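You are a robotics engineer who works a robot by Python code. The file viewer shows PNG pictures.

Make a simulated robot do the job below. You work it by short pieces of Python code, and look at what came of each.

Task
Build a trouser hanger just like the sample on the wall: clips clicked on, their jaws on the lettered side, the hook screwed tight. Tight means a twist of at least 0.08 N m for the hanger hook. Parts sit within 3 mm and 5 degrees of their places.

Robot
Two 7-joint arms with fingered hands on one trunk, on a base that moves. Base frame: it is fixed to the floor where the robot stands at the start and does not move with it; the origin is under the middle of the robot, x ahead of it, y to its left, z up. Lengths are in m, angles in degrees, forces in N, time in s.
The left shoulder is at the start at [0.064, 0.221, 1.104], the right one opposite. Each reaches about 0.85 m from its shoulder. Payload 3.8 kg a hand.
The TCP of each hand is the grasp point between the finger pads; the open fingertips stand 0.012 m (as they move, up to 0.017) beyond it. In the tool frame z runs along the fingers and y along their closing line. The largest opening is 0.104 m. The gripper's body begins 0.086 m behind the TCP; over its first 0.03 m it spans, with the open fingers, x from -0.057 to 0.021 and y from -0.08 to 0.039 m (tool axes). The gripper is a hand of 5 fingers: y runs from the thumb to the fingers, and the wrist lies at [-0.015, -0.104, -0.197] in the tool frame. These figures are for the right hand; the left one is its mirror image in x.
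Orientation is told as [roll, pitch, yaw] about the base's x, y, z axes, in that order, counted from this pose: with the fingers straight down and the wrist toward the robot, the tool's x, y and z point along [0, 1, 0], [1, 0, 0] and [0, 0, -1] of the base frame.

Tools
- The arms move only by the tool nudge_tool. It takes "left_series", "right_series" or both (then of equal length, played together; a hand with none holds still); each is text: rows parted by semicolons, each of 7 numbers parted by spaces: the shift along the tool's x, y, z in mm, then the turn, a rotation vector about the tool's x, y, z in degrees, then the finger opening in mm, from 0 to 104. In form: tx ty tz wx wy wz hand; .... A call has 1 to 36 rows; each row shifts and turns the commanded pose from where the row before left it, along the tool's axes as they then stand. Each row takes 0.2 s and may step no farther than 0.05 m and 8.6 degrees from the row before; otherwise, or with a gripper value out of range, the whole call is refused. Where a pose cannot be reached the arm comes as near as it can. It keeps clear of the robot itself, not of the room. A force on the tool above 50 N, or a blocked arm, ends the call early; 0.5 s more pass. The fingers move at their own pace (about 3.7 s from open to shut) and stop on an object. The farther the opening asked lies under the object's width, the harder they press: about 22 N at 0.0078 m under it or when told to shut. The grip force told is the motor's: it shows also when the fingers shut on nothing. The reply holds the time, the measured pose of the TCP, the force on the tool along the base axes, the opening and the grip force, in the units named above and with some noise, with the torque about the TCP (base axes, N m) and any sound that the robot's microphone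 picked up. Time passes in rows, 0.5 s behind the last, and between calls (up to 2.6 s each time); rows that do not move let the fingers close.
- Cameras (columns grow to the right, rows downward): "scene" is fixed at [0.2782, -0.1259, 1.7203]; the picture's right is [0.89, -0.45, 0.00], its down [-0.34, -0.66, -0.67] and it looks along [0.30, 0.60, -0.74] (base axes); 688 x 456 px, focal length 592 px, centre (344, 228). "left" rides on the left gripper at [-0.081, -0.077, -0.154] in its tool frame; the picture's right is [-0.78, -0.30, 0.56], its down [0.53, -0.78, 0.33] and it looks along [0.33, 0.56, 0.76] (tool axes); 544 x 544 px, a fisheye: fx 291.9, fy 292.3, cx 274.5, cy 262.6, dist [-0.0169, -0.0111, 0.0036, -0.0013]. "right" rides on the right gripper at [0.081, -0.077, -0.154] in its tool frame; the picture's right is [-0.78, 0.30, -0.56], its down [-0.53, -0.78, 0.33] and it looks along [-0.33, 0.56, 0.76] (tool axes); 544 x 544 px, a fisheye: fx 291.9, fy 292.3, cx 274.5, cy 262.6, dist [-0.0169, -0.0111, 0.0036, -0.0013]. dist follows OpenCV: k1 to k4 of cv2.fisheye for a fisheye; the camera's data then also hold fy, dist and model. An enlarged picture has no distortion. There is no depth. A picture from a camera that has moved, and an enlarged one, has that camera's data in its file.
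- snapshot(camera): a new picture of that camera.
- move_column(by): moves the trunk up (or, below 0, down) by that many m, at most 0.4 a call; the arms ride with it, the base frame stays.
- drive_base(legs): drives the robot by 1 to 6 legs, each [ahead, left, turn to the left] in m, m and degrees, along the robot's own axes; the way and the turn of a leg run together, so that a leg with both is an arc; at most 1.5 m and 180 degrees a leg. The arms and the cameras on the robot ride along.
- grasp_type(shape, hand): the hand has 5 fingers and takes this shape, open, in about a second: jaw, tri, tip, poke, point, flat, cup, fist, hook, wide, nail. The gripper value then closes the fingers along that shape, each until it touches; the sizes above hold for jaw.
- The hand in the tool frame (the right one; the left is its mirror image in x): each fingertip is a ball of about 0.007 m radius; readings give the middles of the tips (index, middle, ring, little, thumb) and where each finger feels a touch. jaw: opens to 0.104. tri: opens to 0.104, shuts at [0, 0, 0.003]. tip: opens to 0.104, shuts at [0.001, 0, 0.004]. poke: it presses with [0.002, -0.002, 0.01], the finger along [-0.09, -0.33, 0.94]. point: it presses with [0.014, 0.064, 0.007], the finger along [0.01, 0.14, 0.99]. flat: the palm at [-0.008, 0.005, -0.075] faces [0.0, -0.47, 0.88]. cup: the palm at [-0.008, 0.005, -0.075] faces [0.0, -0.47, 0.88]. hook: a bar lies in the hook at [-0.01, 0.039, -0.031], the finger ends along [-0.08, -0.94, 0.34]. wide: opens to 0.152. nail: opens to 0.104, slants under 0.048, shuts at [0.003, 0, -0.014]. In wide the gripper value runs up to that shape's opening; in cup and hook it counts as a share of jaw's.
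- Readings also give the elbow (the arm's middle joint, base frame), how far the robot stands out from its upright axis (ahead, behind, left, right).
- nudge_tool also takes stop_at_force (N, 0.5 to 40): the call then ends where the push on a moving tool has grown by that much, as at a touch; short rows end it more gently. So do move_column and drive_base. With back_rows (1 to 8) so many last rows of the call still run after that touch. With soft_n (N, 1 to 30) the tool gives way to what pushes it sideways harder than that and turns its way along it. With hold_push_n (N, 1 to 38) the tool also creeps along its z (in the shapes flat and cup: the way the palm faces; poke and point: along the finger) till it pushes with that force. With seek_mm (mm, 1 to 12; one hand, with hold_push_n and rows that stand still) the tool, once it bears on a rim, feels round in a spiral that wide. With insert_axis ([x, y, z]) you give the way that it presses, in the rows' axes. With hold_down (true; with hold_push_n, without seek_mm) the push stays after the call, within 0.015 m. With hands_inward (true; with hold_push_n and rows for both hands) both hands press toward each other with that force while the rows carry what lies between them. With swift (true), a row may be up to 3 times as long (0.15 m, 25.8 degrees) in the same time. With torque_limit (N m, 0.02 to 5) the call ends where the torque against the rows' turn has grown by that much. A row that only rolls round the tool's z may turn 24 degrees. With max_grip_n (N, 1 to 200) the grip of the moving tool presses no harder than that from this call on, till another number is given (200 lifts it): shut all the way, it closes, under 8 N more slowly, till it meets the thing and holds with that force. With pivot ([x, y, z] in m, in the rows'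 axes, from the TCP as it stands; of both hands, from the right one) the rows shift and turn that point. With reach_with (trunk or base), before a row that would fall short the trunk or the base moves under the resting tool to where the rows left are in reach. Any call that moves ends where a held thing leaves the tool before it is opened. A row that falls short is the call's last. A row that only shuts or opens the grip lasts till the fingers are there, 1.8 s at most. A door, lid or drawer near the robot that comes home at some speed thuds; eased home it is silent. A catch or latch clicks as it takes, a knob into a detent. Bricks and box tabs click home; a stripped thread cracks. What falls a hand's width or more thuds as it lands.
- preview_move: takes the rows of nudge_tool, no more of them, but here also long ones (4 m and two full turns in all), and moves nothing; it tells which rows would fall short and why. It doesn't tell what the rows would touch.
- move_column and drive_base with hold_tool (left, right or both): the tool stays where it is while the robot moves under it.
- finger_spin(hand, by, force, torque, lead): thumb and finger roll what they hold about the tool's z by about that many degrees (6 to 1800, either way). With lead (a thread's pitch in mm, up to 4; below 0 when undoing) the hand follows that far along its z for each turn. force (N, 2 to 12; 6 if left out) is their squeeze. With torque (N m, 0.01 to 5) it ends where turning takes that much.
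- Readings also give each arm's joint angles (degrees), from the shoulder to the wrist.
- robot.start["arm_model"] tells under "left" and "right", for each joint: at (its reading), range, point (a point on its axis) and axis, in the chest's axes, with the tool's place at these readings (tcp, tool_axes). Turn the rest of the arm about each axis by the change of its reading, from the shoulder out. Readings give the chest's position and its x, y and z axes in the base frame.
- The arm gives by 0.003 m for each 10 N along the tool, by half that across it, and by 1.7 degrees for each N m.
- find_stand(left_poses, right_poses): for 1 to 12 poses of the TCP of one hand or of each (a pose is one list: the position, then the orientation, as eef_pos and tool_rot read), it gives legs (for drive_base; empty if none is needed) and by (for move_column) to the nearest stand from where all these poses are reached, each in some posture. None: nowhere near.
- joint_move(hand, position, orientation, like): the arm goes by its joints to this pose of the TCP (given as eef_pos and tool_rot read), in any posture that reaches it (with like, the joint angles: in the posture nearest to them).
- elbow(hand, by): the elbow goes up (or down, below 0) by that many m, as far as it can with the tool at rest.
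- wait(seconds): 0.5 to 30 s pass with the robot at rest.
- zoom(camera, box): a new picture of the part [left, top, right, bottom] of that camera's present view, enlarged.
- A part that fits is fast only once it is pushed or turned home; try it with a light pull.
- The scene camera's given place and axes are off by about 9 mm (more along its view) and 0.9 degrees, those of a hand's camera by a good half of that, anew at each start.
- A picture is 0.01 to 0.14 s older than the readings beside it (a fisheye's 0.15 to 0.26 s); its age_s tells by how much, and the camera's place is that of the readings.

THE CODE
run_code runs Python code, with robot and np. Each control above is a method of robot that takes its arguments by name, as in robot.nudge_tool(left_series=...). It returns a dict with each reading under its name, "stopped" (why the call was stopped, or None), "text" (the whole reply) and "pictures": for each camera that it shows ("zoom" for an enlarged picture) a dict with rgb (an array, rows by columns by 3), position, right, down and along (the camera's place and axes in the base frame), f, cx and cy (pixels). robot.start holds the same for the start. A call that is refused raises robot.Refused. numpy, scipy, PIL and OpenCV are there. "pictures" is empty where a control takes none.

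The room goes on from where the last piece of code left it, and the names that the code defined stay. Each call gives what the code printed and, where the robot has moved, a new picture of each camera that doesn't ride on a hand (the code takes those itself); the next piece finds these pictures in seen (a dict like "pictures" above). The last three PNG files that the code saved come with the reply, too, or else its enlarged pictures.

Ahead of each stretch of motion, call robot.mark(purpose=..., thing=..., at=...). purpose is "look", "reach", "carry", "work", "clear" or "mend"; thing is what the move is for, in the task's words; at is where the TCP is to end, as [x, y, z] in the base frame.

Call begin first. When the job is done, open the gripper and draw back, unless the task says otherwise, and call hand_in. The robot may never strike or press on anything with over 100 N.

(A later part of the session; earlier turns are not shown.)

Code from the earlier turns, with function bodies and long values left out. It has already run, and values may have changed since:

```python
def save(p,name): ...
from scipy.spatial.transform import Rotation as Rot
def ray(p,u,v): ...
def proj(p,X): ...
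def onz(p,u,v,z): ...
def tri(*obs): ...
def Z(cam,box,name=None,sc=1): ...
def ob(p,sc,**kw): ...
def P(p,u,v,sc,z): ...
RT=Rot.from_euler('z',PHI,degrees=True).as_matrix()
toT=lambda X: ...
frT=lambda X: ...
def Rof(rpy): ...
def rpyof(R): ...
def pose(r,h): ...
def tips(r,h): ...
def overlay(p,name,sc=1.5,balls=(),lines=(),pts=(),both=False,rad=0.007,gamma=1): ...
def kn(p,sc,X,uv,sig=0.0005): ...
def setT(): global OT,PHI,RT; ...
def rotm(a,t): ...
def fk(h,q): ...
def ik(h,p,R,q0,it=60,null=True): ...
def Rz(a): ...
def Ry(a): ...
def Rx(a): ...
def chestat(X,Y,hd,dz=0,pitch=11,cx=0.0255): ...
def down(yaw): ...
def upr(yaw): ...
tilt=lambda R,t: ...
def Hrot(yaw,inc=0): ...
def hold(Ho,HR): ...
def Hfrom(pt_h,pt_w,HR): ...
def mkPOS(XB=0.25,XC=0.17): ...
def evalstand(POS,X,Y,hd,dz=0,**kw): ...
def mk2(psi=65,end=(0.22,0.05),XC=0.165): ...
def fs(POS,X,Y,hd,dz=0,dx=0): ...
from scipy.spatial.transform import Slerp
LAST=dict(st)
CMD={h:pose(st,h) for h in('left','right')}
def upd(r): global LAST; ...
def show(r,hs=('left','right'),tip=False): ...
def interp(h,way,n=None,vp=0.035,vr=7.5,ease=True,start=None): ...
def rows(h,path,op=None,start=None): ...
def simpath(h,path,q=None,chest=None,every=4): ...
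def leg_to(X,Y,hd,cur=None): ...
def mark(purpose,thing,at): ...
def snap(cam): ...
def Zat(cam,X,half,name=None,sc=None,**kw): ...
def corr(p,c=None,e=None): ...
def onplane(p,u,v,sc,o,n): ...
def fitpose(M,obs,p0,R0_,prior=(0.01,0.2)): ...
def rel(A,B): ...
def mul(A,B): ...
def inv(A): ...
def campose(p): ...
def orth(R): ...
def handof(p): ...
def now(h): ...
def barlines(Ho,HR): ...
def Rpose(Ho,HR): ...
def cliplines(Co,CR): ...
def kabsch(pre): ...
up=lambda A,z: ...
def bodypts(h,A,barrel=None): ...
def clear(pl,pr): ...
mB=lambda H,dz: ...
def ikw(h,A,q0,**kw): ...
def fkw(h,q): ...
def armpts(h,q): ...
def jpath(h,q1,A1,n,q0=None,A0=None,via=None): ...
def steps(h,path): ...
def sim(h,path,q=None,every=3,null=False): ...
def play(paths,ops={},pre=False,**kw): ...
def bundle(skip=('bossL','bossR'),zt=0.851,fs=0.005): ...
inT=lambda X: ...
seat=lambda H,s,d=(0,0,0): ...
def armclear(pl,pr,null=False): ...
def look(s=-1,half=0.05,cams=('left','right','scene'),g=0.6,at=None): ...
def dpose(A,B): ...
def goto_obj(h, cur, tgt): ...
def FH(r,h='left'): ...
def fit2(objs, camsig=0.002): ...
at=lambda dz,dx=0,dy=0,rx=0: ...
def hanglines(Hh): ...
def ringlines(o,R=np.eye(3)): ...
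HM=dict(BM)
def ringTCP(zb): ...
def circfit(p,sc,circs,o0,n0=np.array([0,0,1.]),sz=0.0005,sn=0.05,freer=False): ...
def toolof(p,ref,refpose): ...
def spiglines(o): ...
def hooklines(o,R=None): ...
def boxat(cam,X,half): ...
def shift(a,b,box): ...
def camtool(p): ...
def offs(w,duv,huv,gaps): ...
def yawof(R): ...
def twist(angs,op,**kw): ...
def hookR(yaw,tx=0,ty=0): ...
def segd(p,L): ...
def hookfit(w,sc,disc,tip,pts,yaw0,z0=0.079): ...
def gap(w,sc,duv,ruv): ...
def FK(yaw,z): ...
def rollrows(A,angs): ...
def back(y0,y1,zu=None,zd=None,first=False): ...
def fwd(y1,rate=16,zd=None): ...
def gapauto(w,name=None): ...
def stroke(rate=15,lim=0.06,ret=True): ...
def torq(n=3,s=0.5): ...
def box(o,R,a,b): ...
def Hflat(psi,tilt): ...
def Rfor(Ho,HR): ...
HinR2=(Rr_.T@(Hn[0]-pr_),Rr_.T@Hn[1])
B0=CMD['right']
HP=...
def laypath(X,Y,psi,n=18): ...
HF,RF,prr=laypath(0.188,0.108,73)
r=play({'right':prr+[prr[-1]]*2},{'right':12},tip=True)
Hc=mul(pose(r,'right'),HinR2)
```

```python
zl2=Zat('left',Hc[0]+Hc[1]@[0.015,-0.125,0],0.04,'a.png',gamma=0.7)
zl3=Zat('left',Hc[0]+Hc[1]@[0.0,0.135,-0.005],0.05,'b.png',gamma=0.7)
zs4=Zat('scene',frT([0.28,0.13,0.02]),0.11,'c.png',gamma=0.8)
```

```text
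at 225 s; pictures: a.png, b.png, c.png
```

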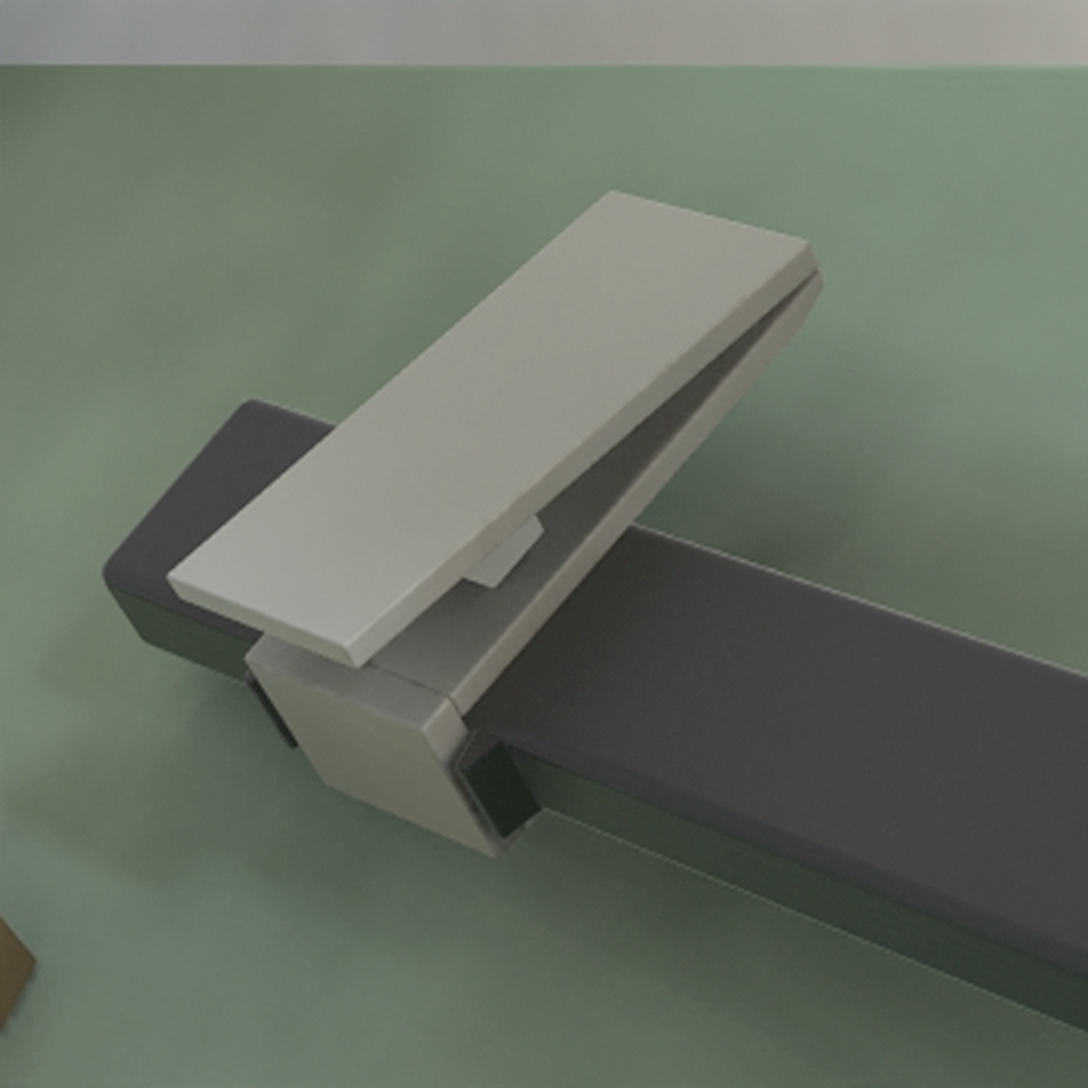

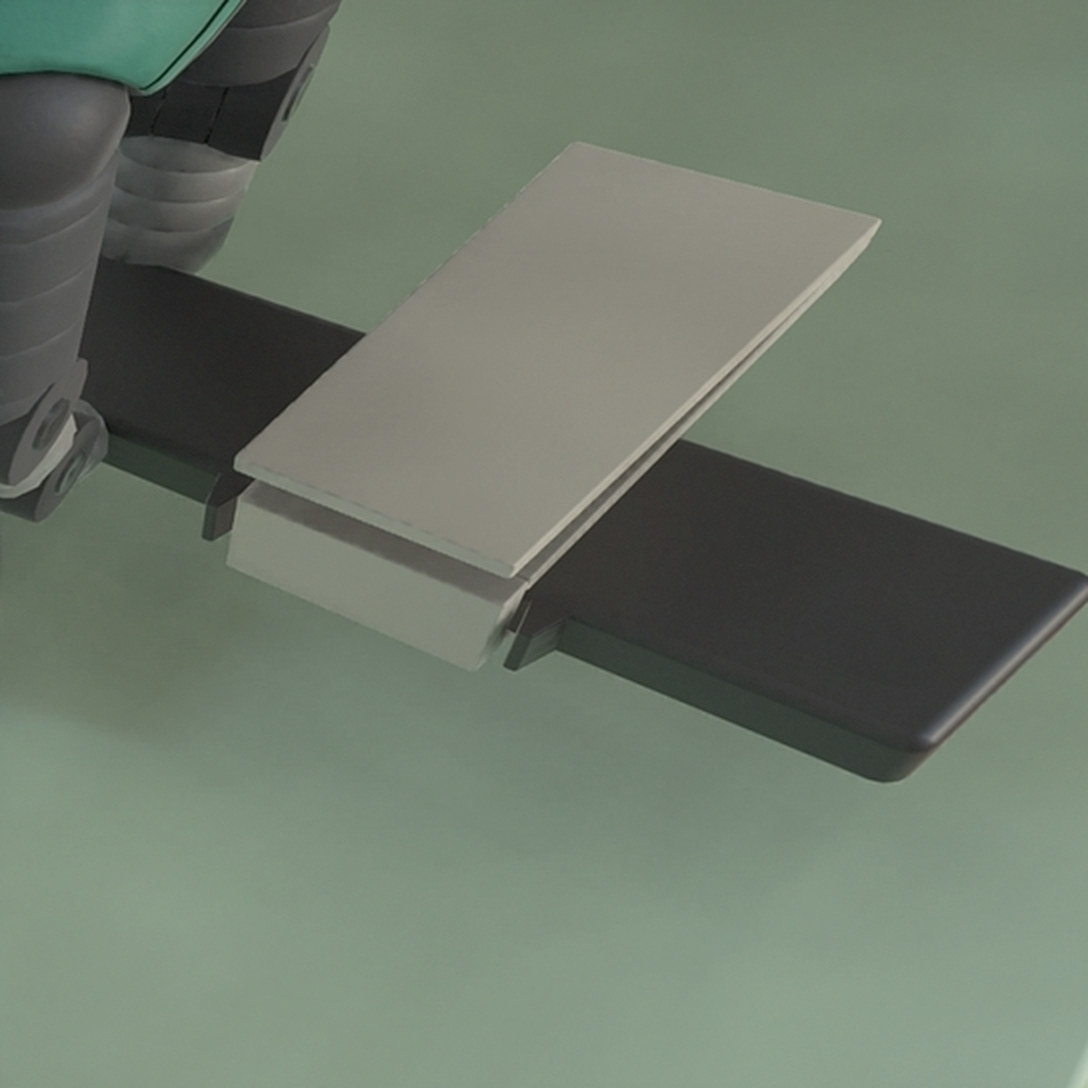

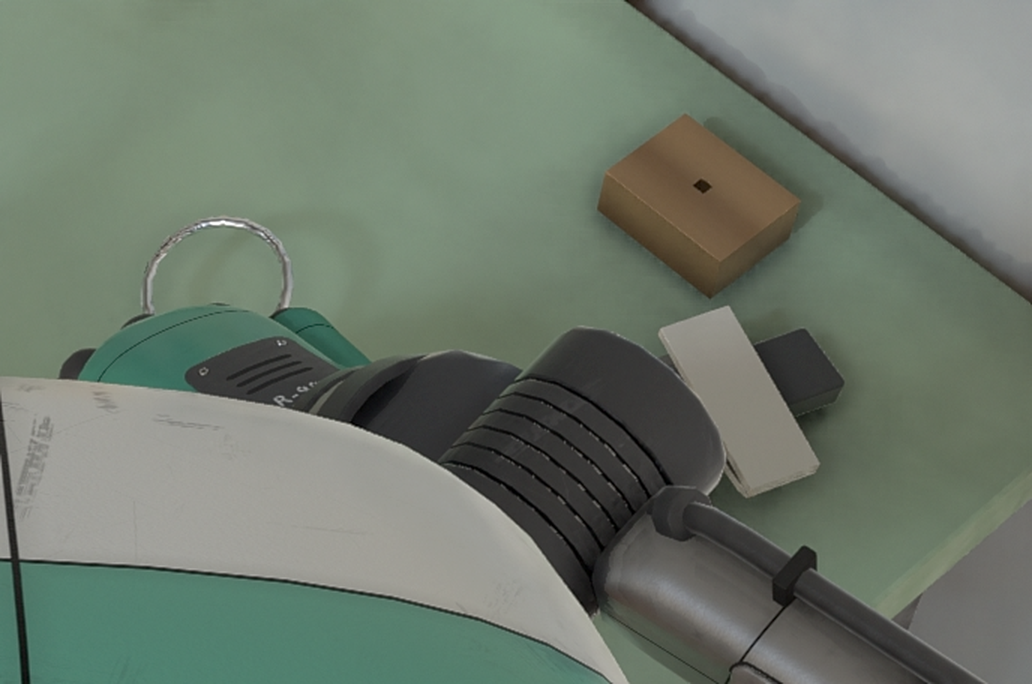

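```python
oR={'Rlev':(350,648),'Rlevb':(168,576),'Rjaw':(807,241),'Rjawb':(613,190),'Ruf':(423,730),'Rufb':(246,658),'Rub':(497,857),'Rubb':(325,782)}
oB={'barRt':(107,574),'barRb':(251,402),'barRtk':(146,636)}
oL={'Llev':(513,566),'Llevb':(235,458),'Ljaw':(882,220),'Ljawb':(576,141),'Lub':(473,671),'Lubb':(225,566),'Lufb':(240,497)}
oS={'Rlev':(659,328),'Rlevb':(729,306),'Rjawb':(819,463),'barRt':(804,330),'barRb':(843,382)}
Hc2=fit2([(HM,[(zl2,2,{**oR,**oB}),(zl3,2,{**oL,'barLt':(924,741)}),(zs4,1.5,oS)],Hc,(0.02,0.1))],camsig=0.001)[0]
print(toT(Hc2[0]),np.degrees(RT.T@Hc2[1]))
print(np.round([toT(Hc2[0]+Hc2[1]@p)*1000 for p in HP]))
```

```text
resid [-0.6 -0.1 -0.1  0.1  0.5 -0.1  0.1 -0.  -0.1 -0.  -0.1 -0.   0.3  0.
  0.  -0.  -0.2  0.1 -0.   0.1  0.1  0.3 -0.   0.1  0.1 -0.   0.  -0.1
  0.   0.   0.1 -0.   0.3 -0.3 -0.1  0.2 -0.9  0.2  0.2  0.  -0.3 -0.3
  0.4  0.6 -0.4 -0.3 -0.2 -0. ] {'left': [0.1, 0.2, 0.0], 'scene': [-0.1, -0.2, -0.0]}
[0.1892 0.1091 0.0285] [[ -4.5574 -55.0443  15.2367]
 [  4.4087  14.9005  55.1484]
 [-56.9438   5.559    3.0502]]
[[325.  89.   7.]
 [ 60. 161.  34.]
 [319.  66.   6.]
 [ 54. 138.  32.]
 [312.  35.  22.]
 [ 47. 107.  49.]
 [313.  35.  25.]
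 [ 47. 107.  52.]
 [ 22. 142.  39.]
 [349.  54.   6.]
 [194. 207.  23.]
 [221. 225.  33.]]
at 225 s; pictures: none, as the robot has not moved
```

```python
pr_,Rr_=pose(LAST,'right'); HinR2=(Rr_.T@(Hc2[0]-pr_),Rr_.T@Hc2[1]); CMD['right']=(pr_,Rr_)
HF=(frT([0.189,0.109,0.0092]),Hflat(74.8,3.2)); RF=Rfor(*HF); print(toT(RF[0]))
path=interp('right',[up(RF,0.004)],n=5)+interp('right',[RF],start=up(RF,0.004),n=2,ease=False)
mark('carry','trouser hanger',RF[0])
r=play({'right':path+[RF]*2},{'right':12},tip=True,stop_at_force=2.5)
zl=Zat('left',HF[0],0.2,'a.png',gamma=0.8,lines=hanglines(HF))
```

```text
[0.1078 0.1298 0.0149]
t 226.7 stopped: None
right T [109.1 129.2  15.6] rot [0.4, -5.4, 90.7] F [0.2, 0.2, -1.9] M [-0.03, 0.06, 0.0] gap 0.0207 g 22.4 q [ 81.  13. -98.  96.  55. -42.  29.] err [ 1.5 -0.3  0.8] [ 0.2 -0.2 -0.1]
  tips [[4.7, 16.6, 2.8], [-10.8, 16.4, 2.6], [-28.2, 15.6, 0.7], [-42.7, 15.7, -11.6], [-0.4, -15.6, 2.5]]
{'left_mean force': [-0.01, -0.1, 0.07], 'right_mean force': [-0.05, -0.29, -0.58], 'right_touch': [[0.006, 0.0129, 0.0035], [-0.0094, 0.0127, 0.0031], [-0.027, 0.01, -0.0005], None, [0.0, -0.0121, 0.001]], "right joints allow a turn about the tool's z of": [120.0, -100.0]}
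at 227 s; pictures: scene, a.png
```

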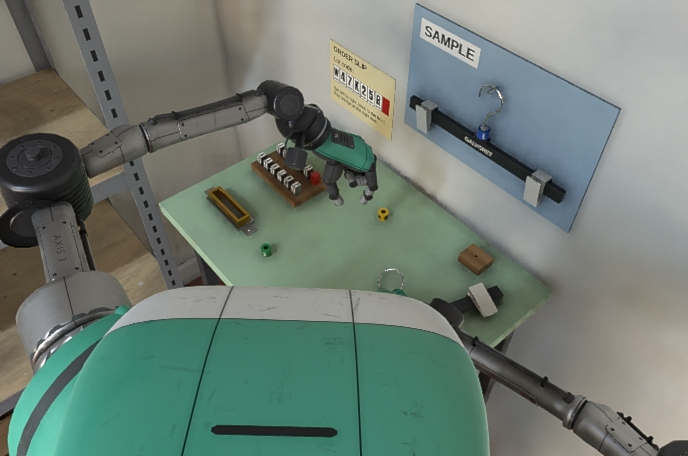

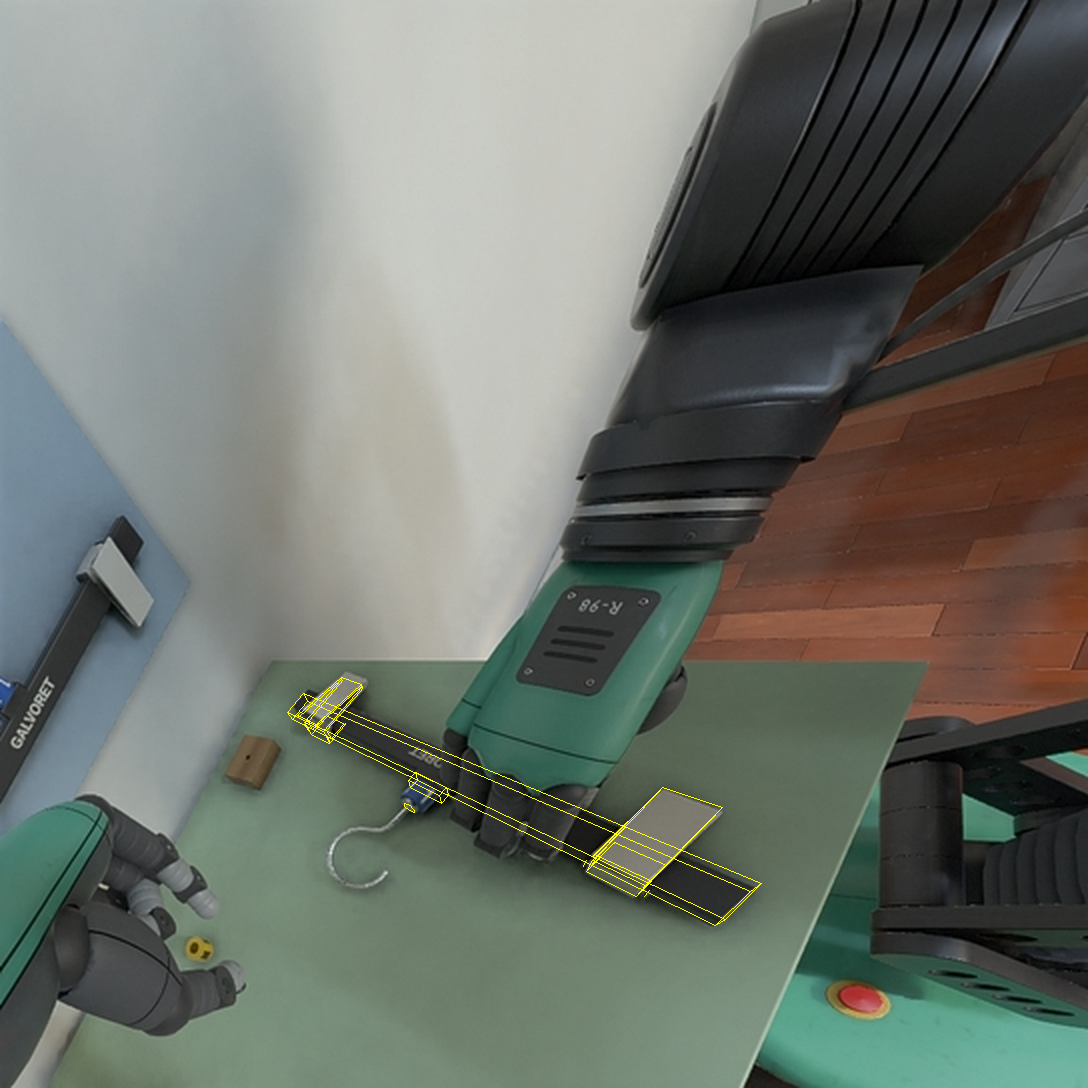

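```python
B1=up(CMD['right'],-0.0008); Rp_=(frT([0.10,-0.10,0.16]),down(55))
path=[B1,B1]+interp('right',[up(B1,0.055),(frT([0.105,0.05,0.13]),down(70)),Rp_],start=B1,n=13)
sim('right',path,every=4); pv=play({'right':path},{'right':[12,42]},pre=True)
if 'every row is in reach' in pv['text']:
    mark('clear','trouser hanger',Rp_[0])
    r=play({'right':path+[Rp_]},{'right':[12,42]},tip=True)
    zl=Zat('left',HF[0]+HF[1]@[0,0.02,0.02],0.13,'a.png',gamma=0.8)
    zs5=Zat('scene',frT([0.23,0.13,0.01]),0.11,'b.png',sc=2,gamma=0.8)
    zq=Zat('right',HF[0],0.16,'c.png',gamma=0.8)
```

```text
0 [ 81.  13. -98.  95.  56. -41.  29.] e 0.000 m 36 elbow [ 0.11 -0.32  0.26]
4 [ 86.  14. -94.  99.  62. -46.  28.] e 0.000 m 37 elbow [ 0.11 -0.32  0.29]
8 [ 94.  28. -90. 117.  66. -60.  38.] e 0.000 m 27 elbow [ 0.11 -0.39  0.33]
12 [ 96.  50. -87. 136.  67. -64.  46.] e 0.000 m 8 elbow [ 0.07 -0.5   0.34]
14 [ 96.  57. -87. 140.  67. -65.  46.] e 0.000 m 4 elbow [ 0.05 -0.52  0.34]
15 rows: every row is in reach
right fingertips at the last pose, as now bent (base frame): [[0.612, 0.12, 1.008], [0.626, 0.114, 1.008], [0.642, 0.106, 1.011], [0.655, 0.101, 1.024], [0.604, 0.088, 1.009]]
t 231.0 stopped: None
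right T [ 102.2 -101.7  158.6] rot [-0.2, -0.6, 68.1] F [0.7, -0.5, 0.4] M [0.01, 0.01, -0.02] gap 0.0433 g 0.0 q [ 95.  57. -87. 140.  66. -64.  46.] err [ 2.5 -1.2 -1.4] [ 0.5 -0.4  0. ]
  tips [[5.7, 27.7, 3.6], [-11.4, 28.4, 3.7], [-28.0, 29.0, 0.1], [-42.6, 30.8, -12.1], [0.0, -29.4, 3.2]]
{"right joints allow a turn about the tool's z of": [120.0, -210.0]}
at 231 s; pictures: scene, a.png, b.png, c.png
```

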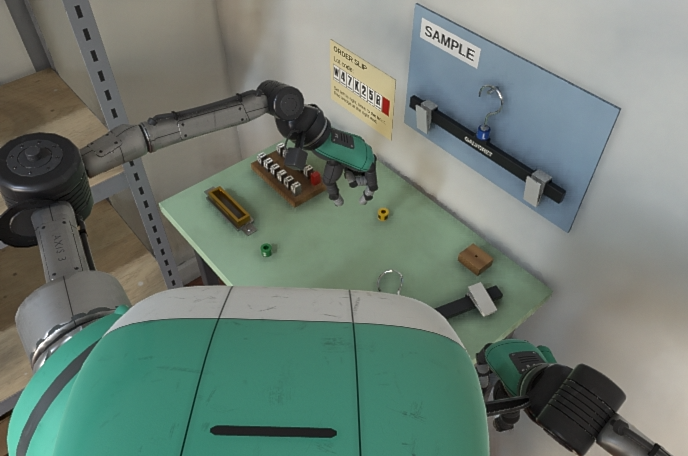

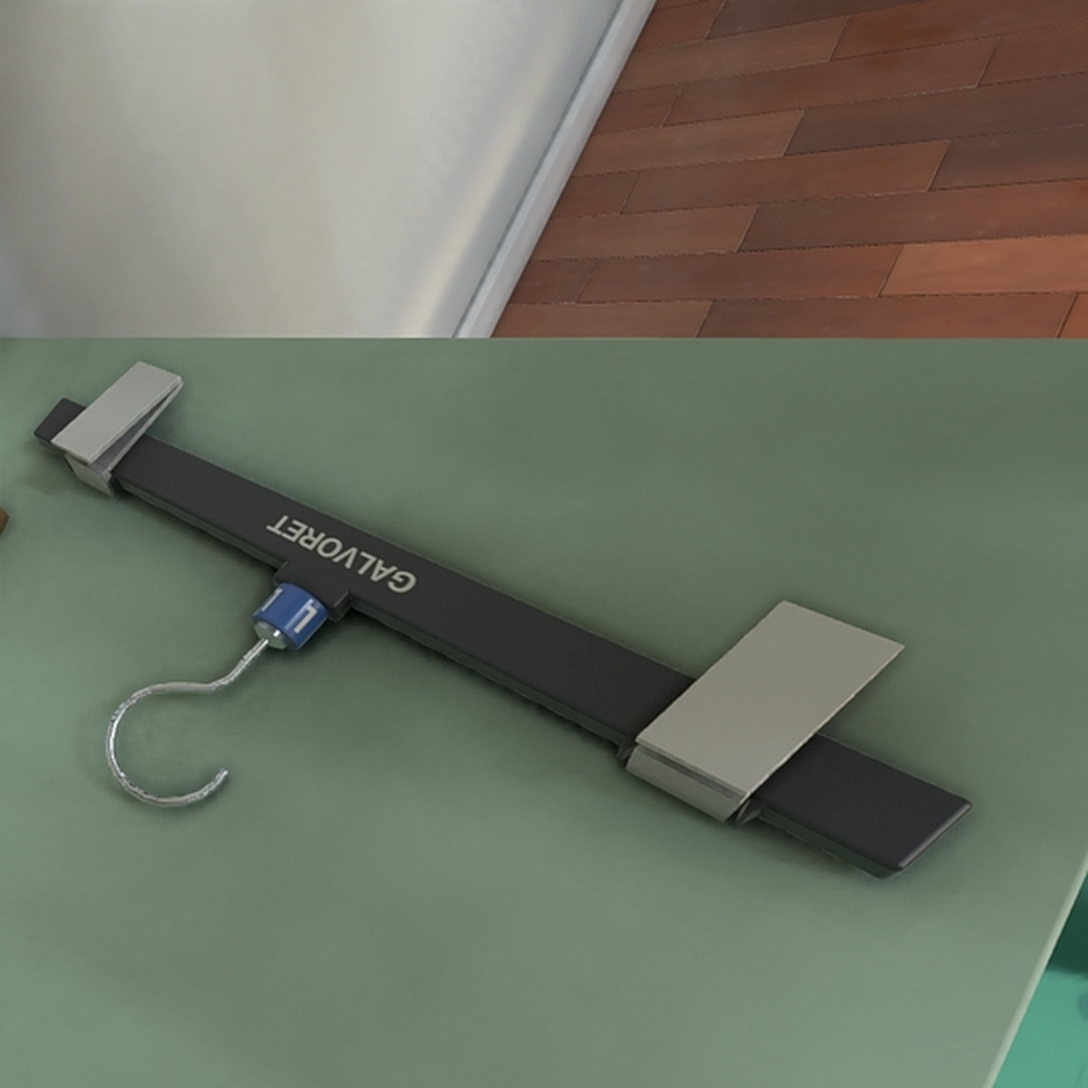

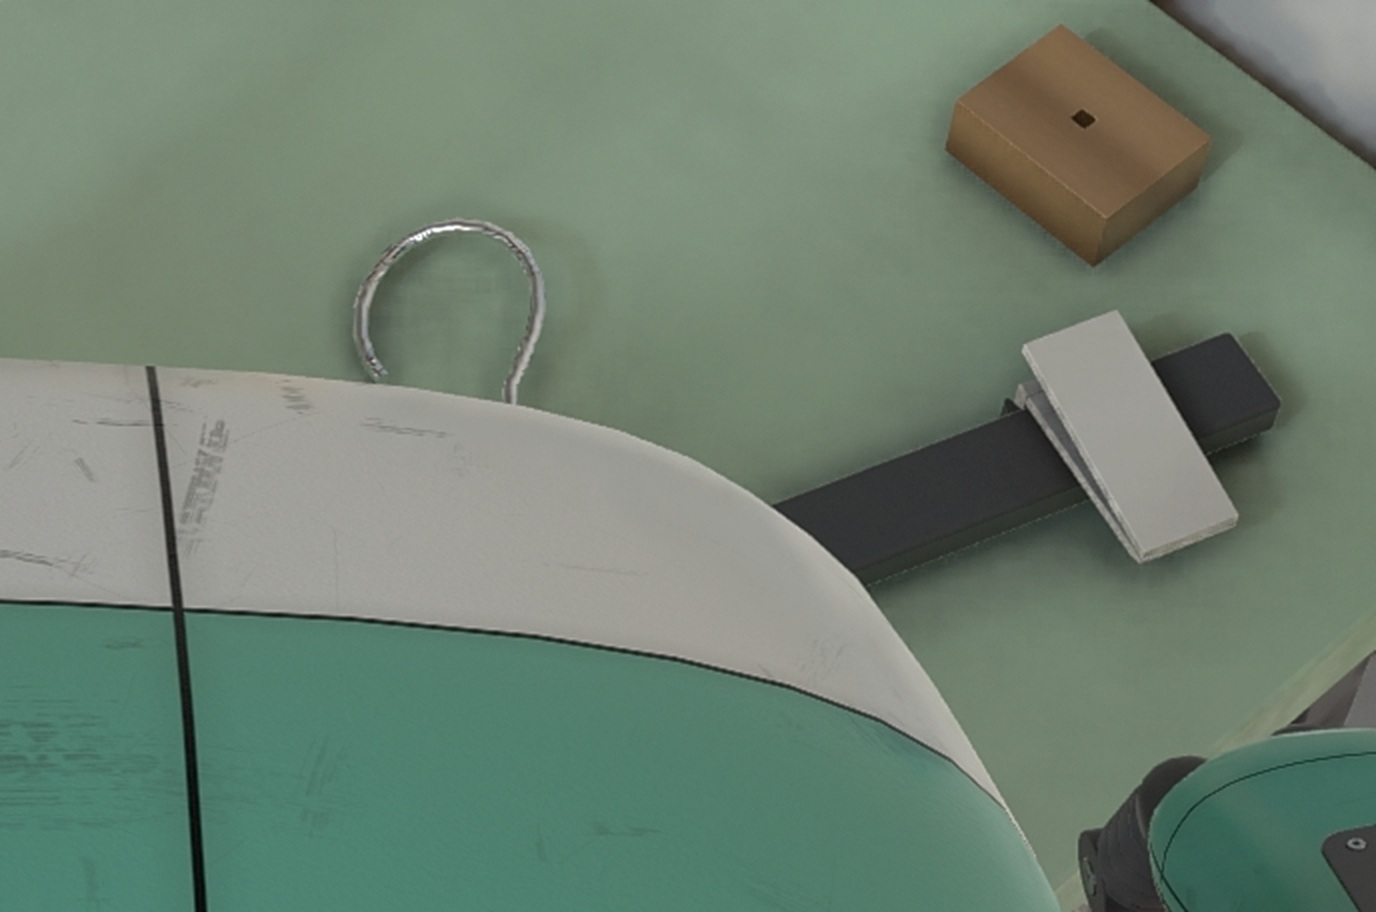

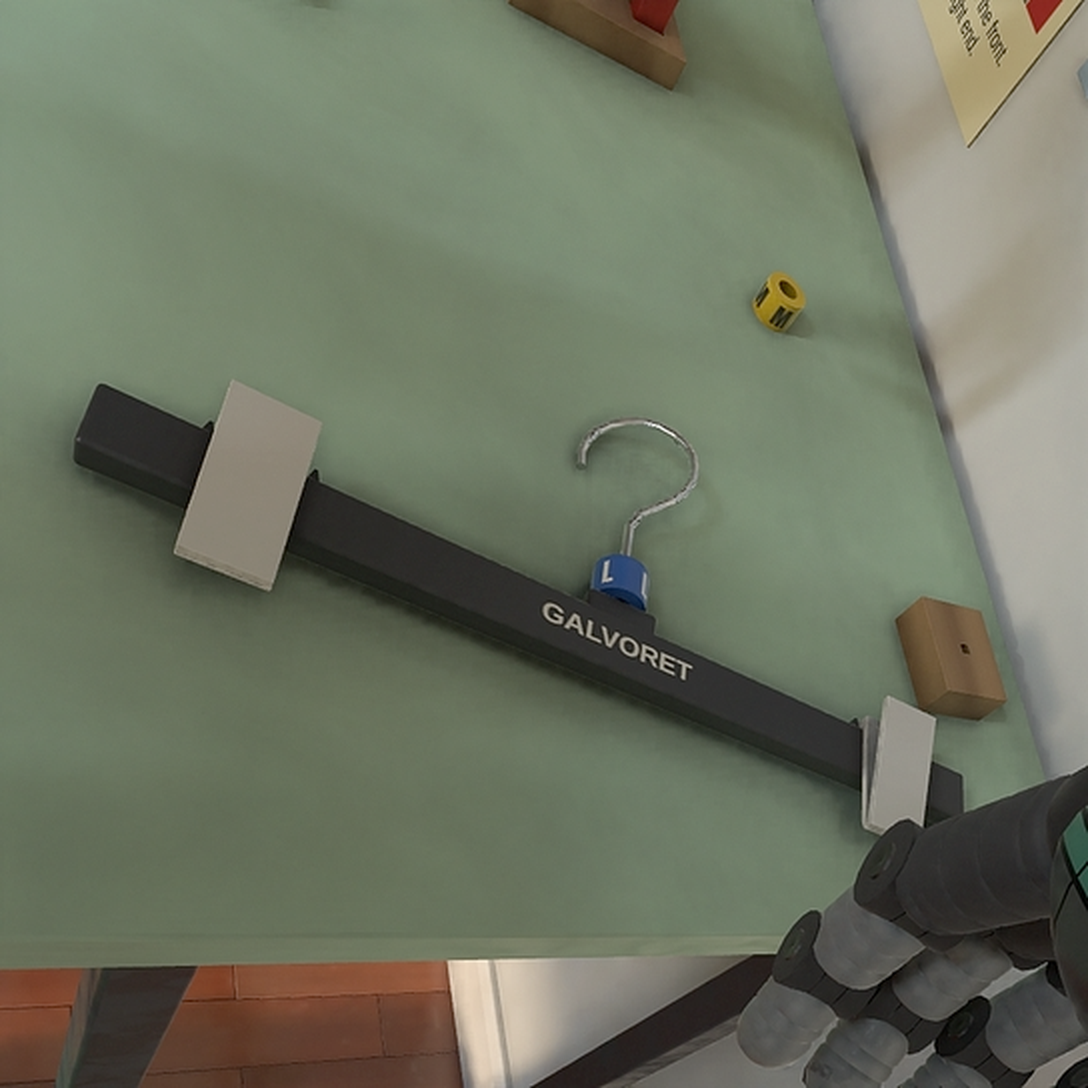

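```python
Hf=fit2([(HM,[(zl,2,{'Rlev':(91,460),'Rlevb':(52,441),'Rjaw':(180,376),'Rjawb':(139,362),'Llev':(752,792),'Llevb':(637,738),'Ljaw':(904,648),'Ljawb':(782,601),'barLt':(898,866),'barLb':(970,803)}),(zq,2,{'Llev':(233,380),'Llevb':(321,421),'Ljaw':(175,549),'Ljawb':(271,586),'Rlev':(888,697),'Rlevb':(935,718)}),(zs5,2,{'Rlev':(1022,346),'Rlevb':(1116,311),'Rjawb':(1238,516)})],HF,(0.005,0.05))],camsig=0.0015)[0]
print(toT(Hf[0]),np.round(np.degrees(RT.T@Hf[1]),1))
def mdl(a): return hooklines(Hf[0]+Hf[1]@[0,0,0.0385],Hf[1]@Rz(a))+ringlines(Hf[0]+Hf[1]@[0,0,0.020],Hf[1])[:2]
X=Hf[0]+Hf[1]@[0,0,0.062]
z1=Zat('left',X,0.055,'a.png',gamma=0.7,lines=mdl(-27))
z2=Zat('right',X,0.05,'b.png',gamma=0.7,lines=mdl(-27))
z3=Zat('left',Hf[0]+Hf[1]@[0,0,0.032],0.025,'c.png',gamma=0.7)
```

```text
resid [-1.2  0.  -0.4  0.1  0.6  0.5  0.6 -0.1 -0.9  0.1  0.3 -0.3  0.3 -0.6
  0.7 -0.  -0.5  0.3 -0.5 -0.  -0.5  0.1  0.2  0.8 -0.1 -0.5  0.1 -0.
  0.  -0.5  0.2  0.2  0.2 -0.3 -0.1 -0.2 -0.1  0.6] {'left': [0.2, 0.6, -0.4], 'right': [0.1, -0.4, 0.4], 'scene': [-0.2, -0.1, 0.0]}
[0.1882 0.1083 0.0082] [[  0.6 -54.9  16.5]
 [  1.6  16.5  54.8]
 [-57.3  -0.1   1.7]]
at 231 s; pictures: a.png, b.png, c.png
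```

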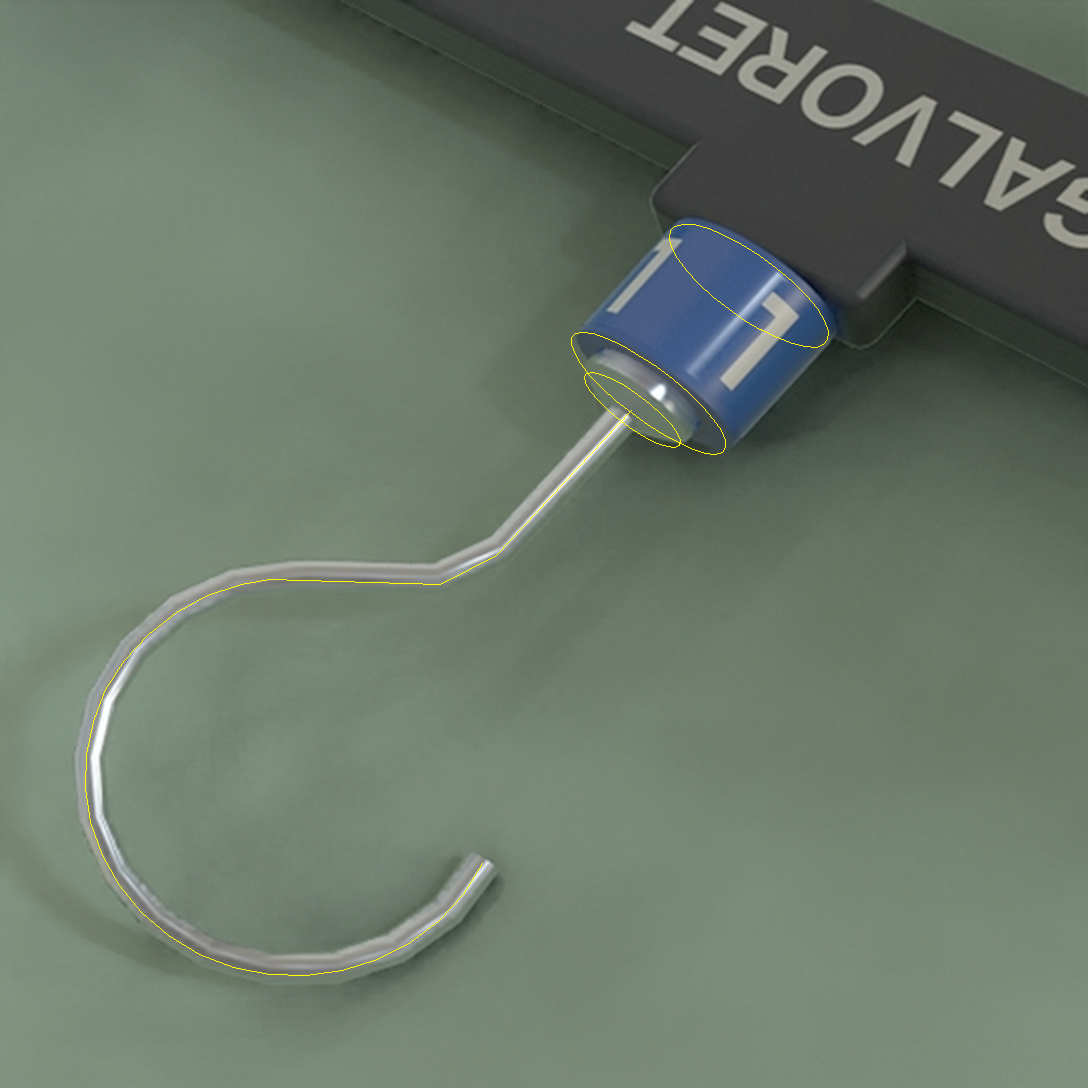

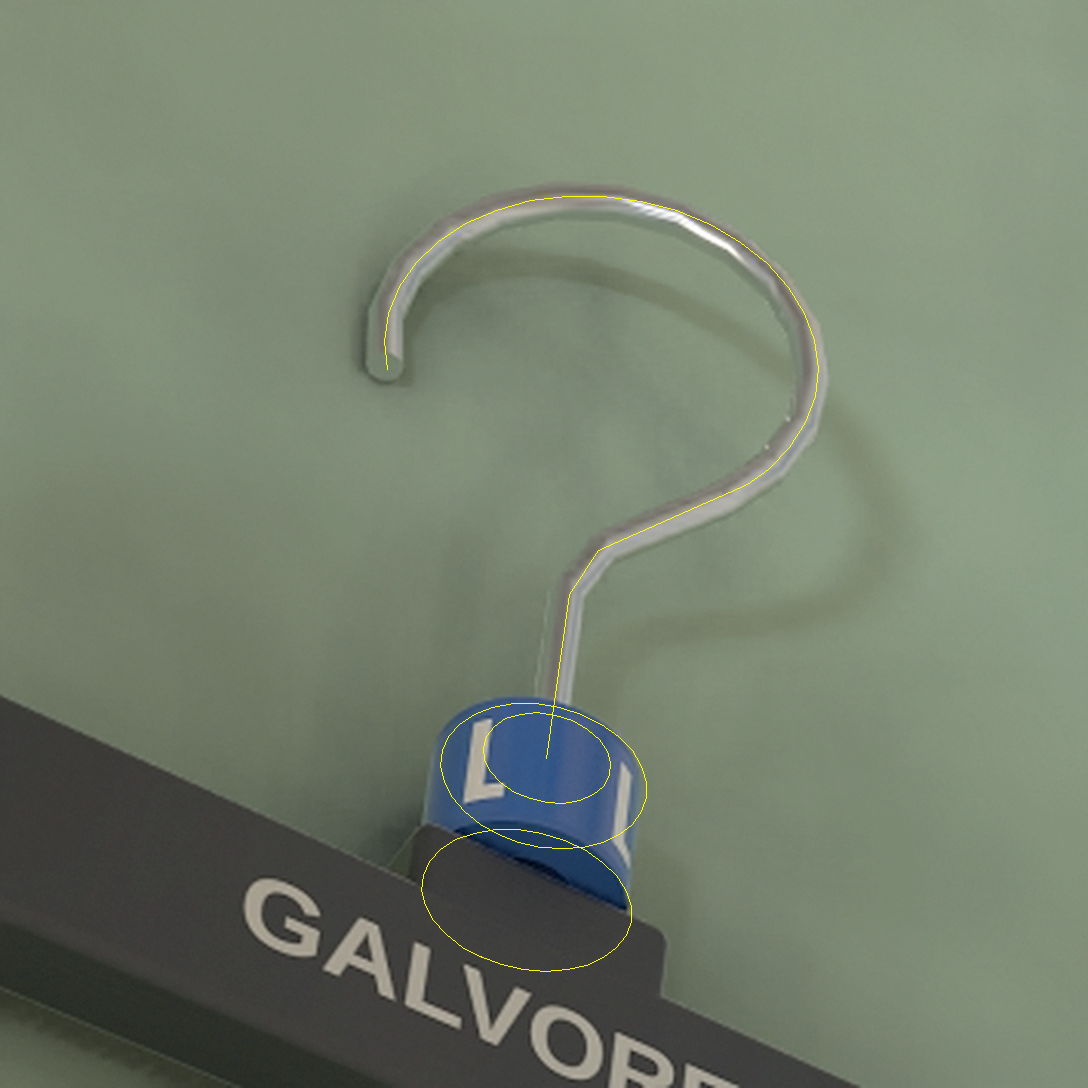

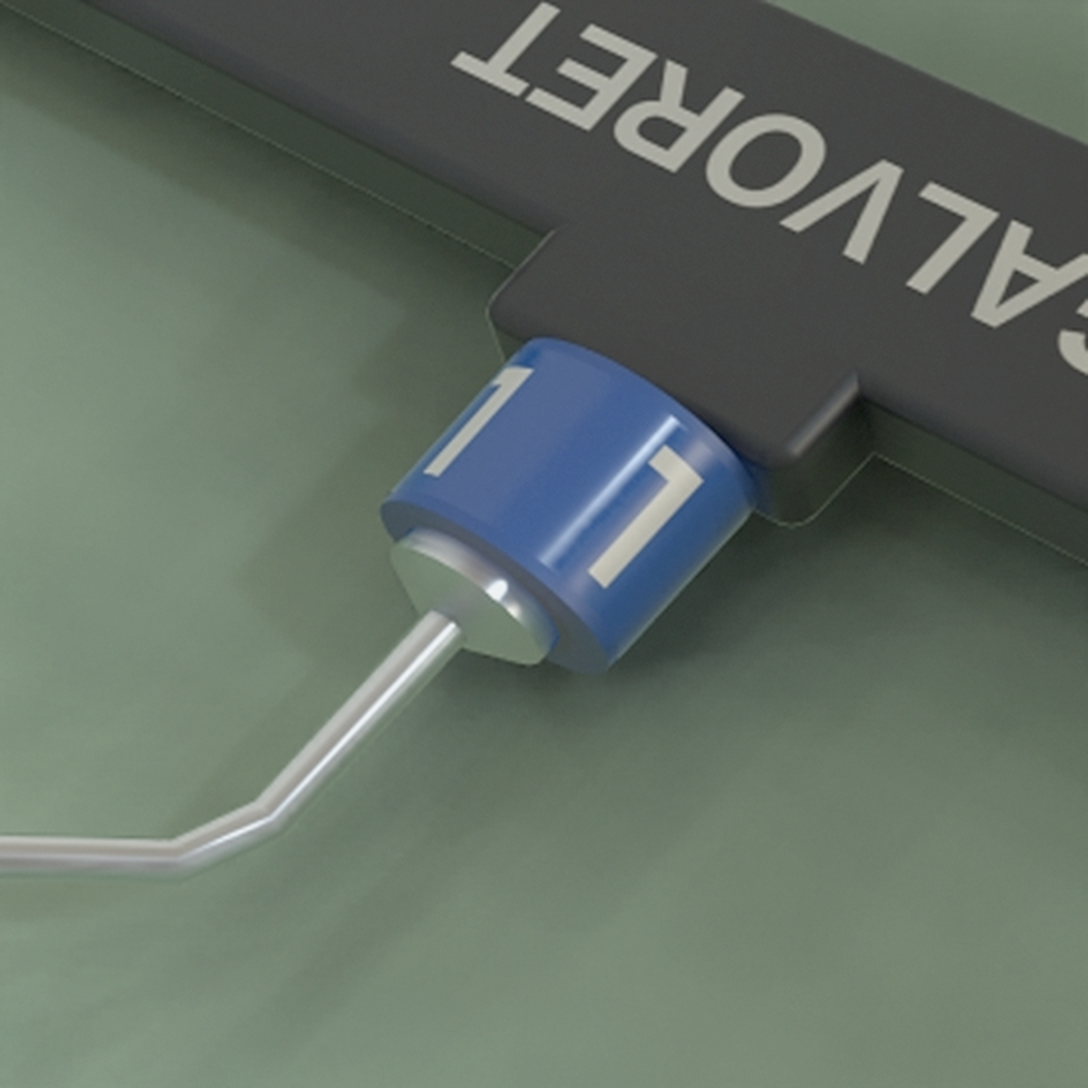

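Request:
hand_in()

```text
Handed in.
```

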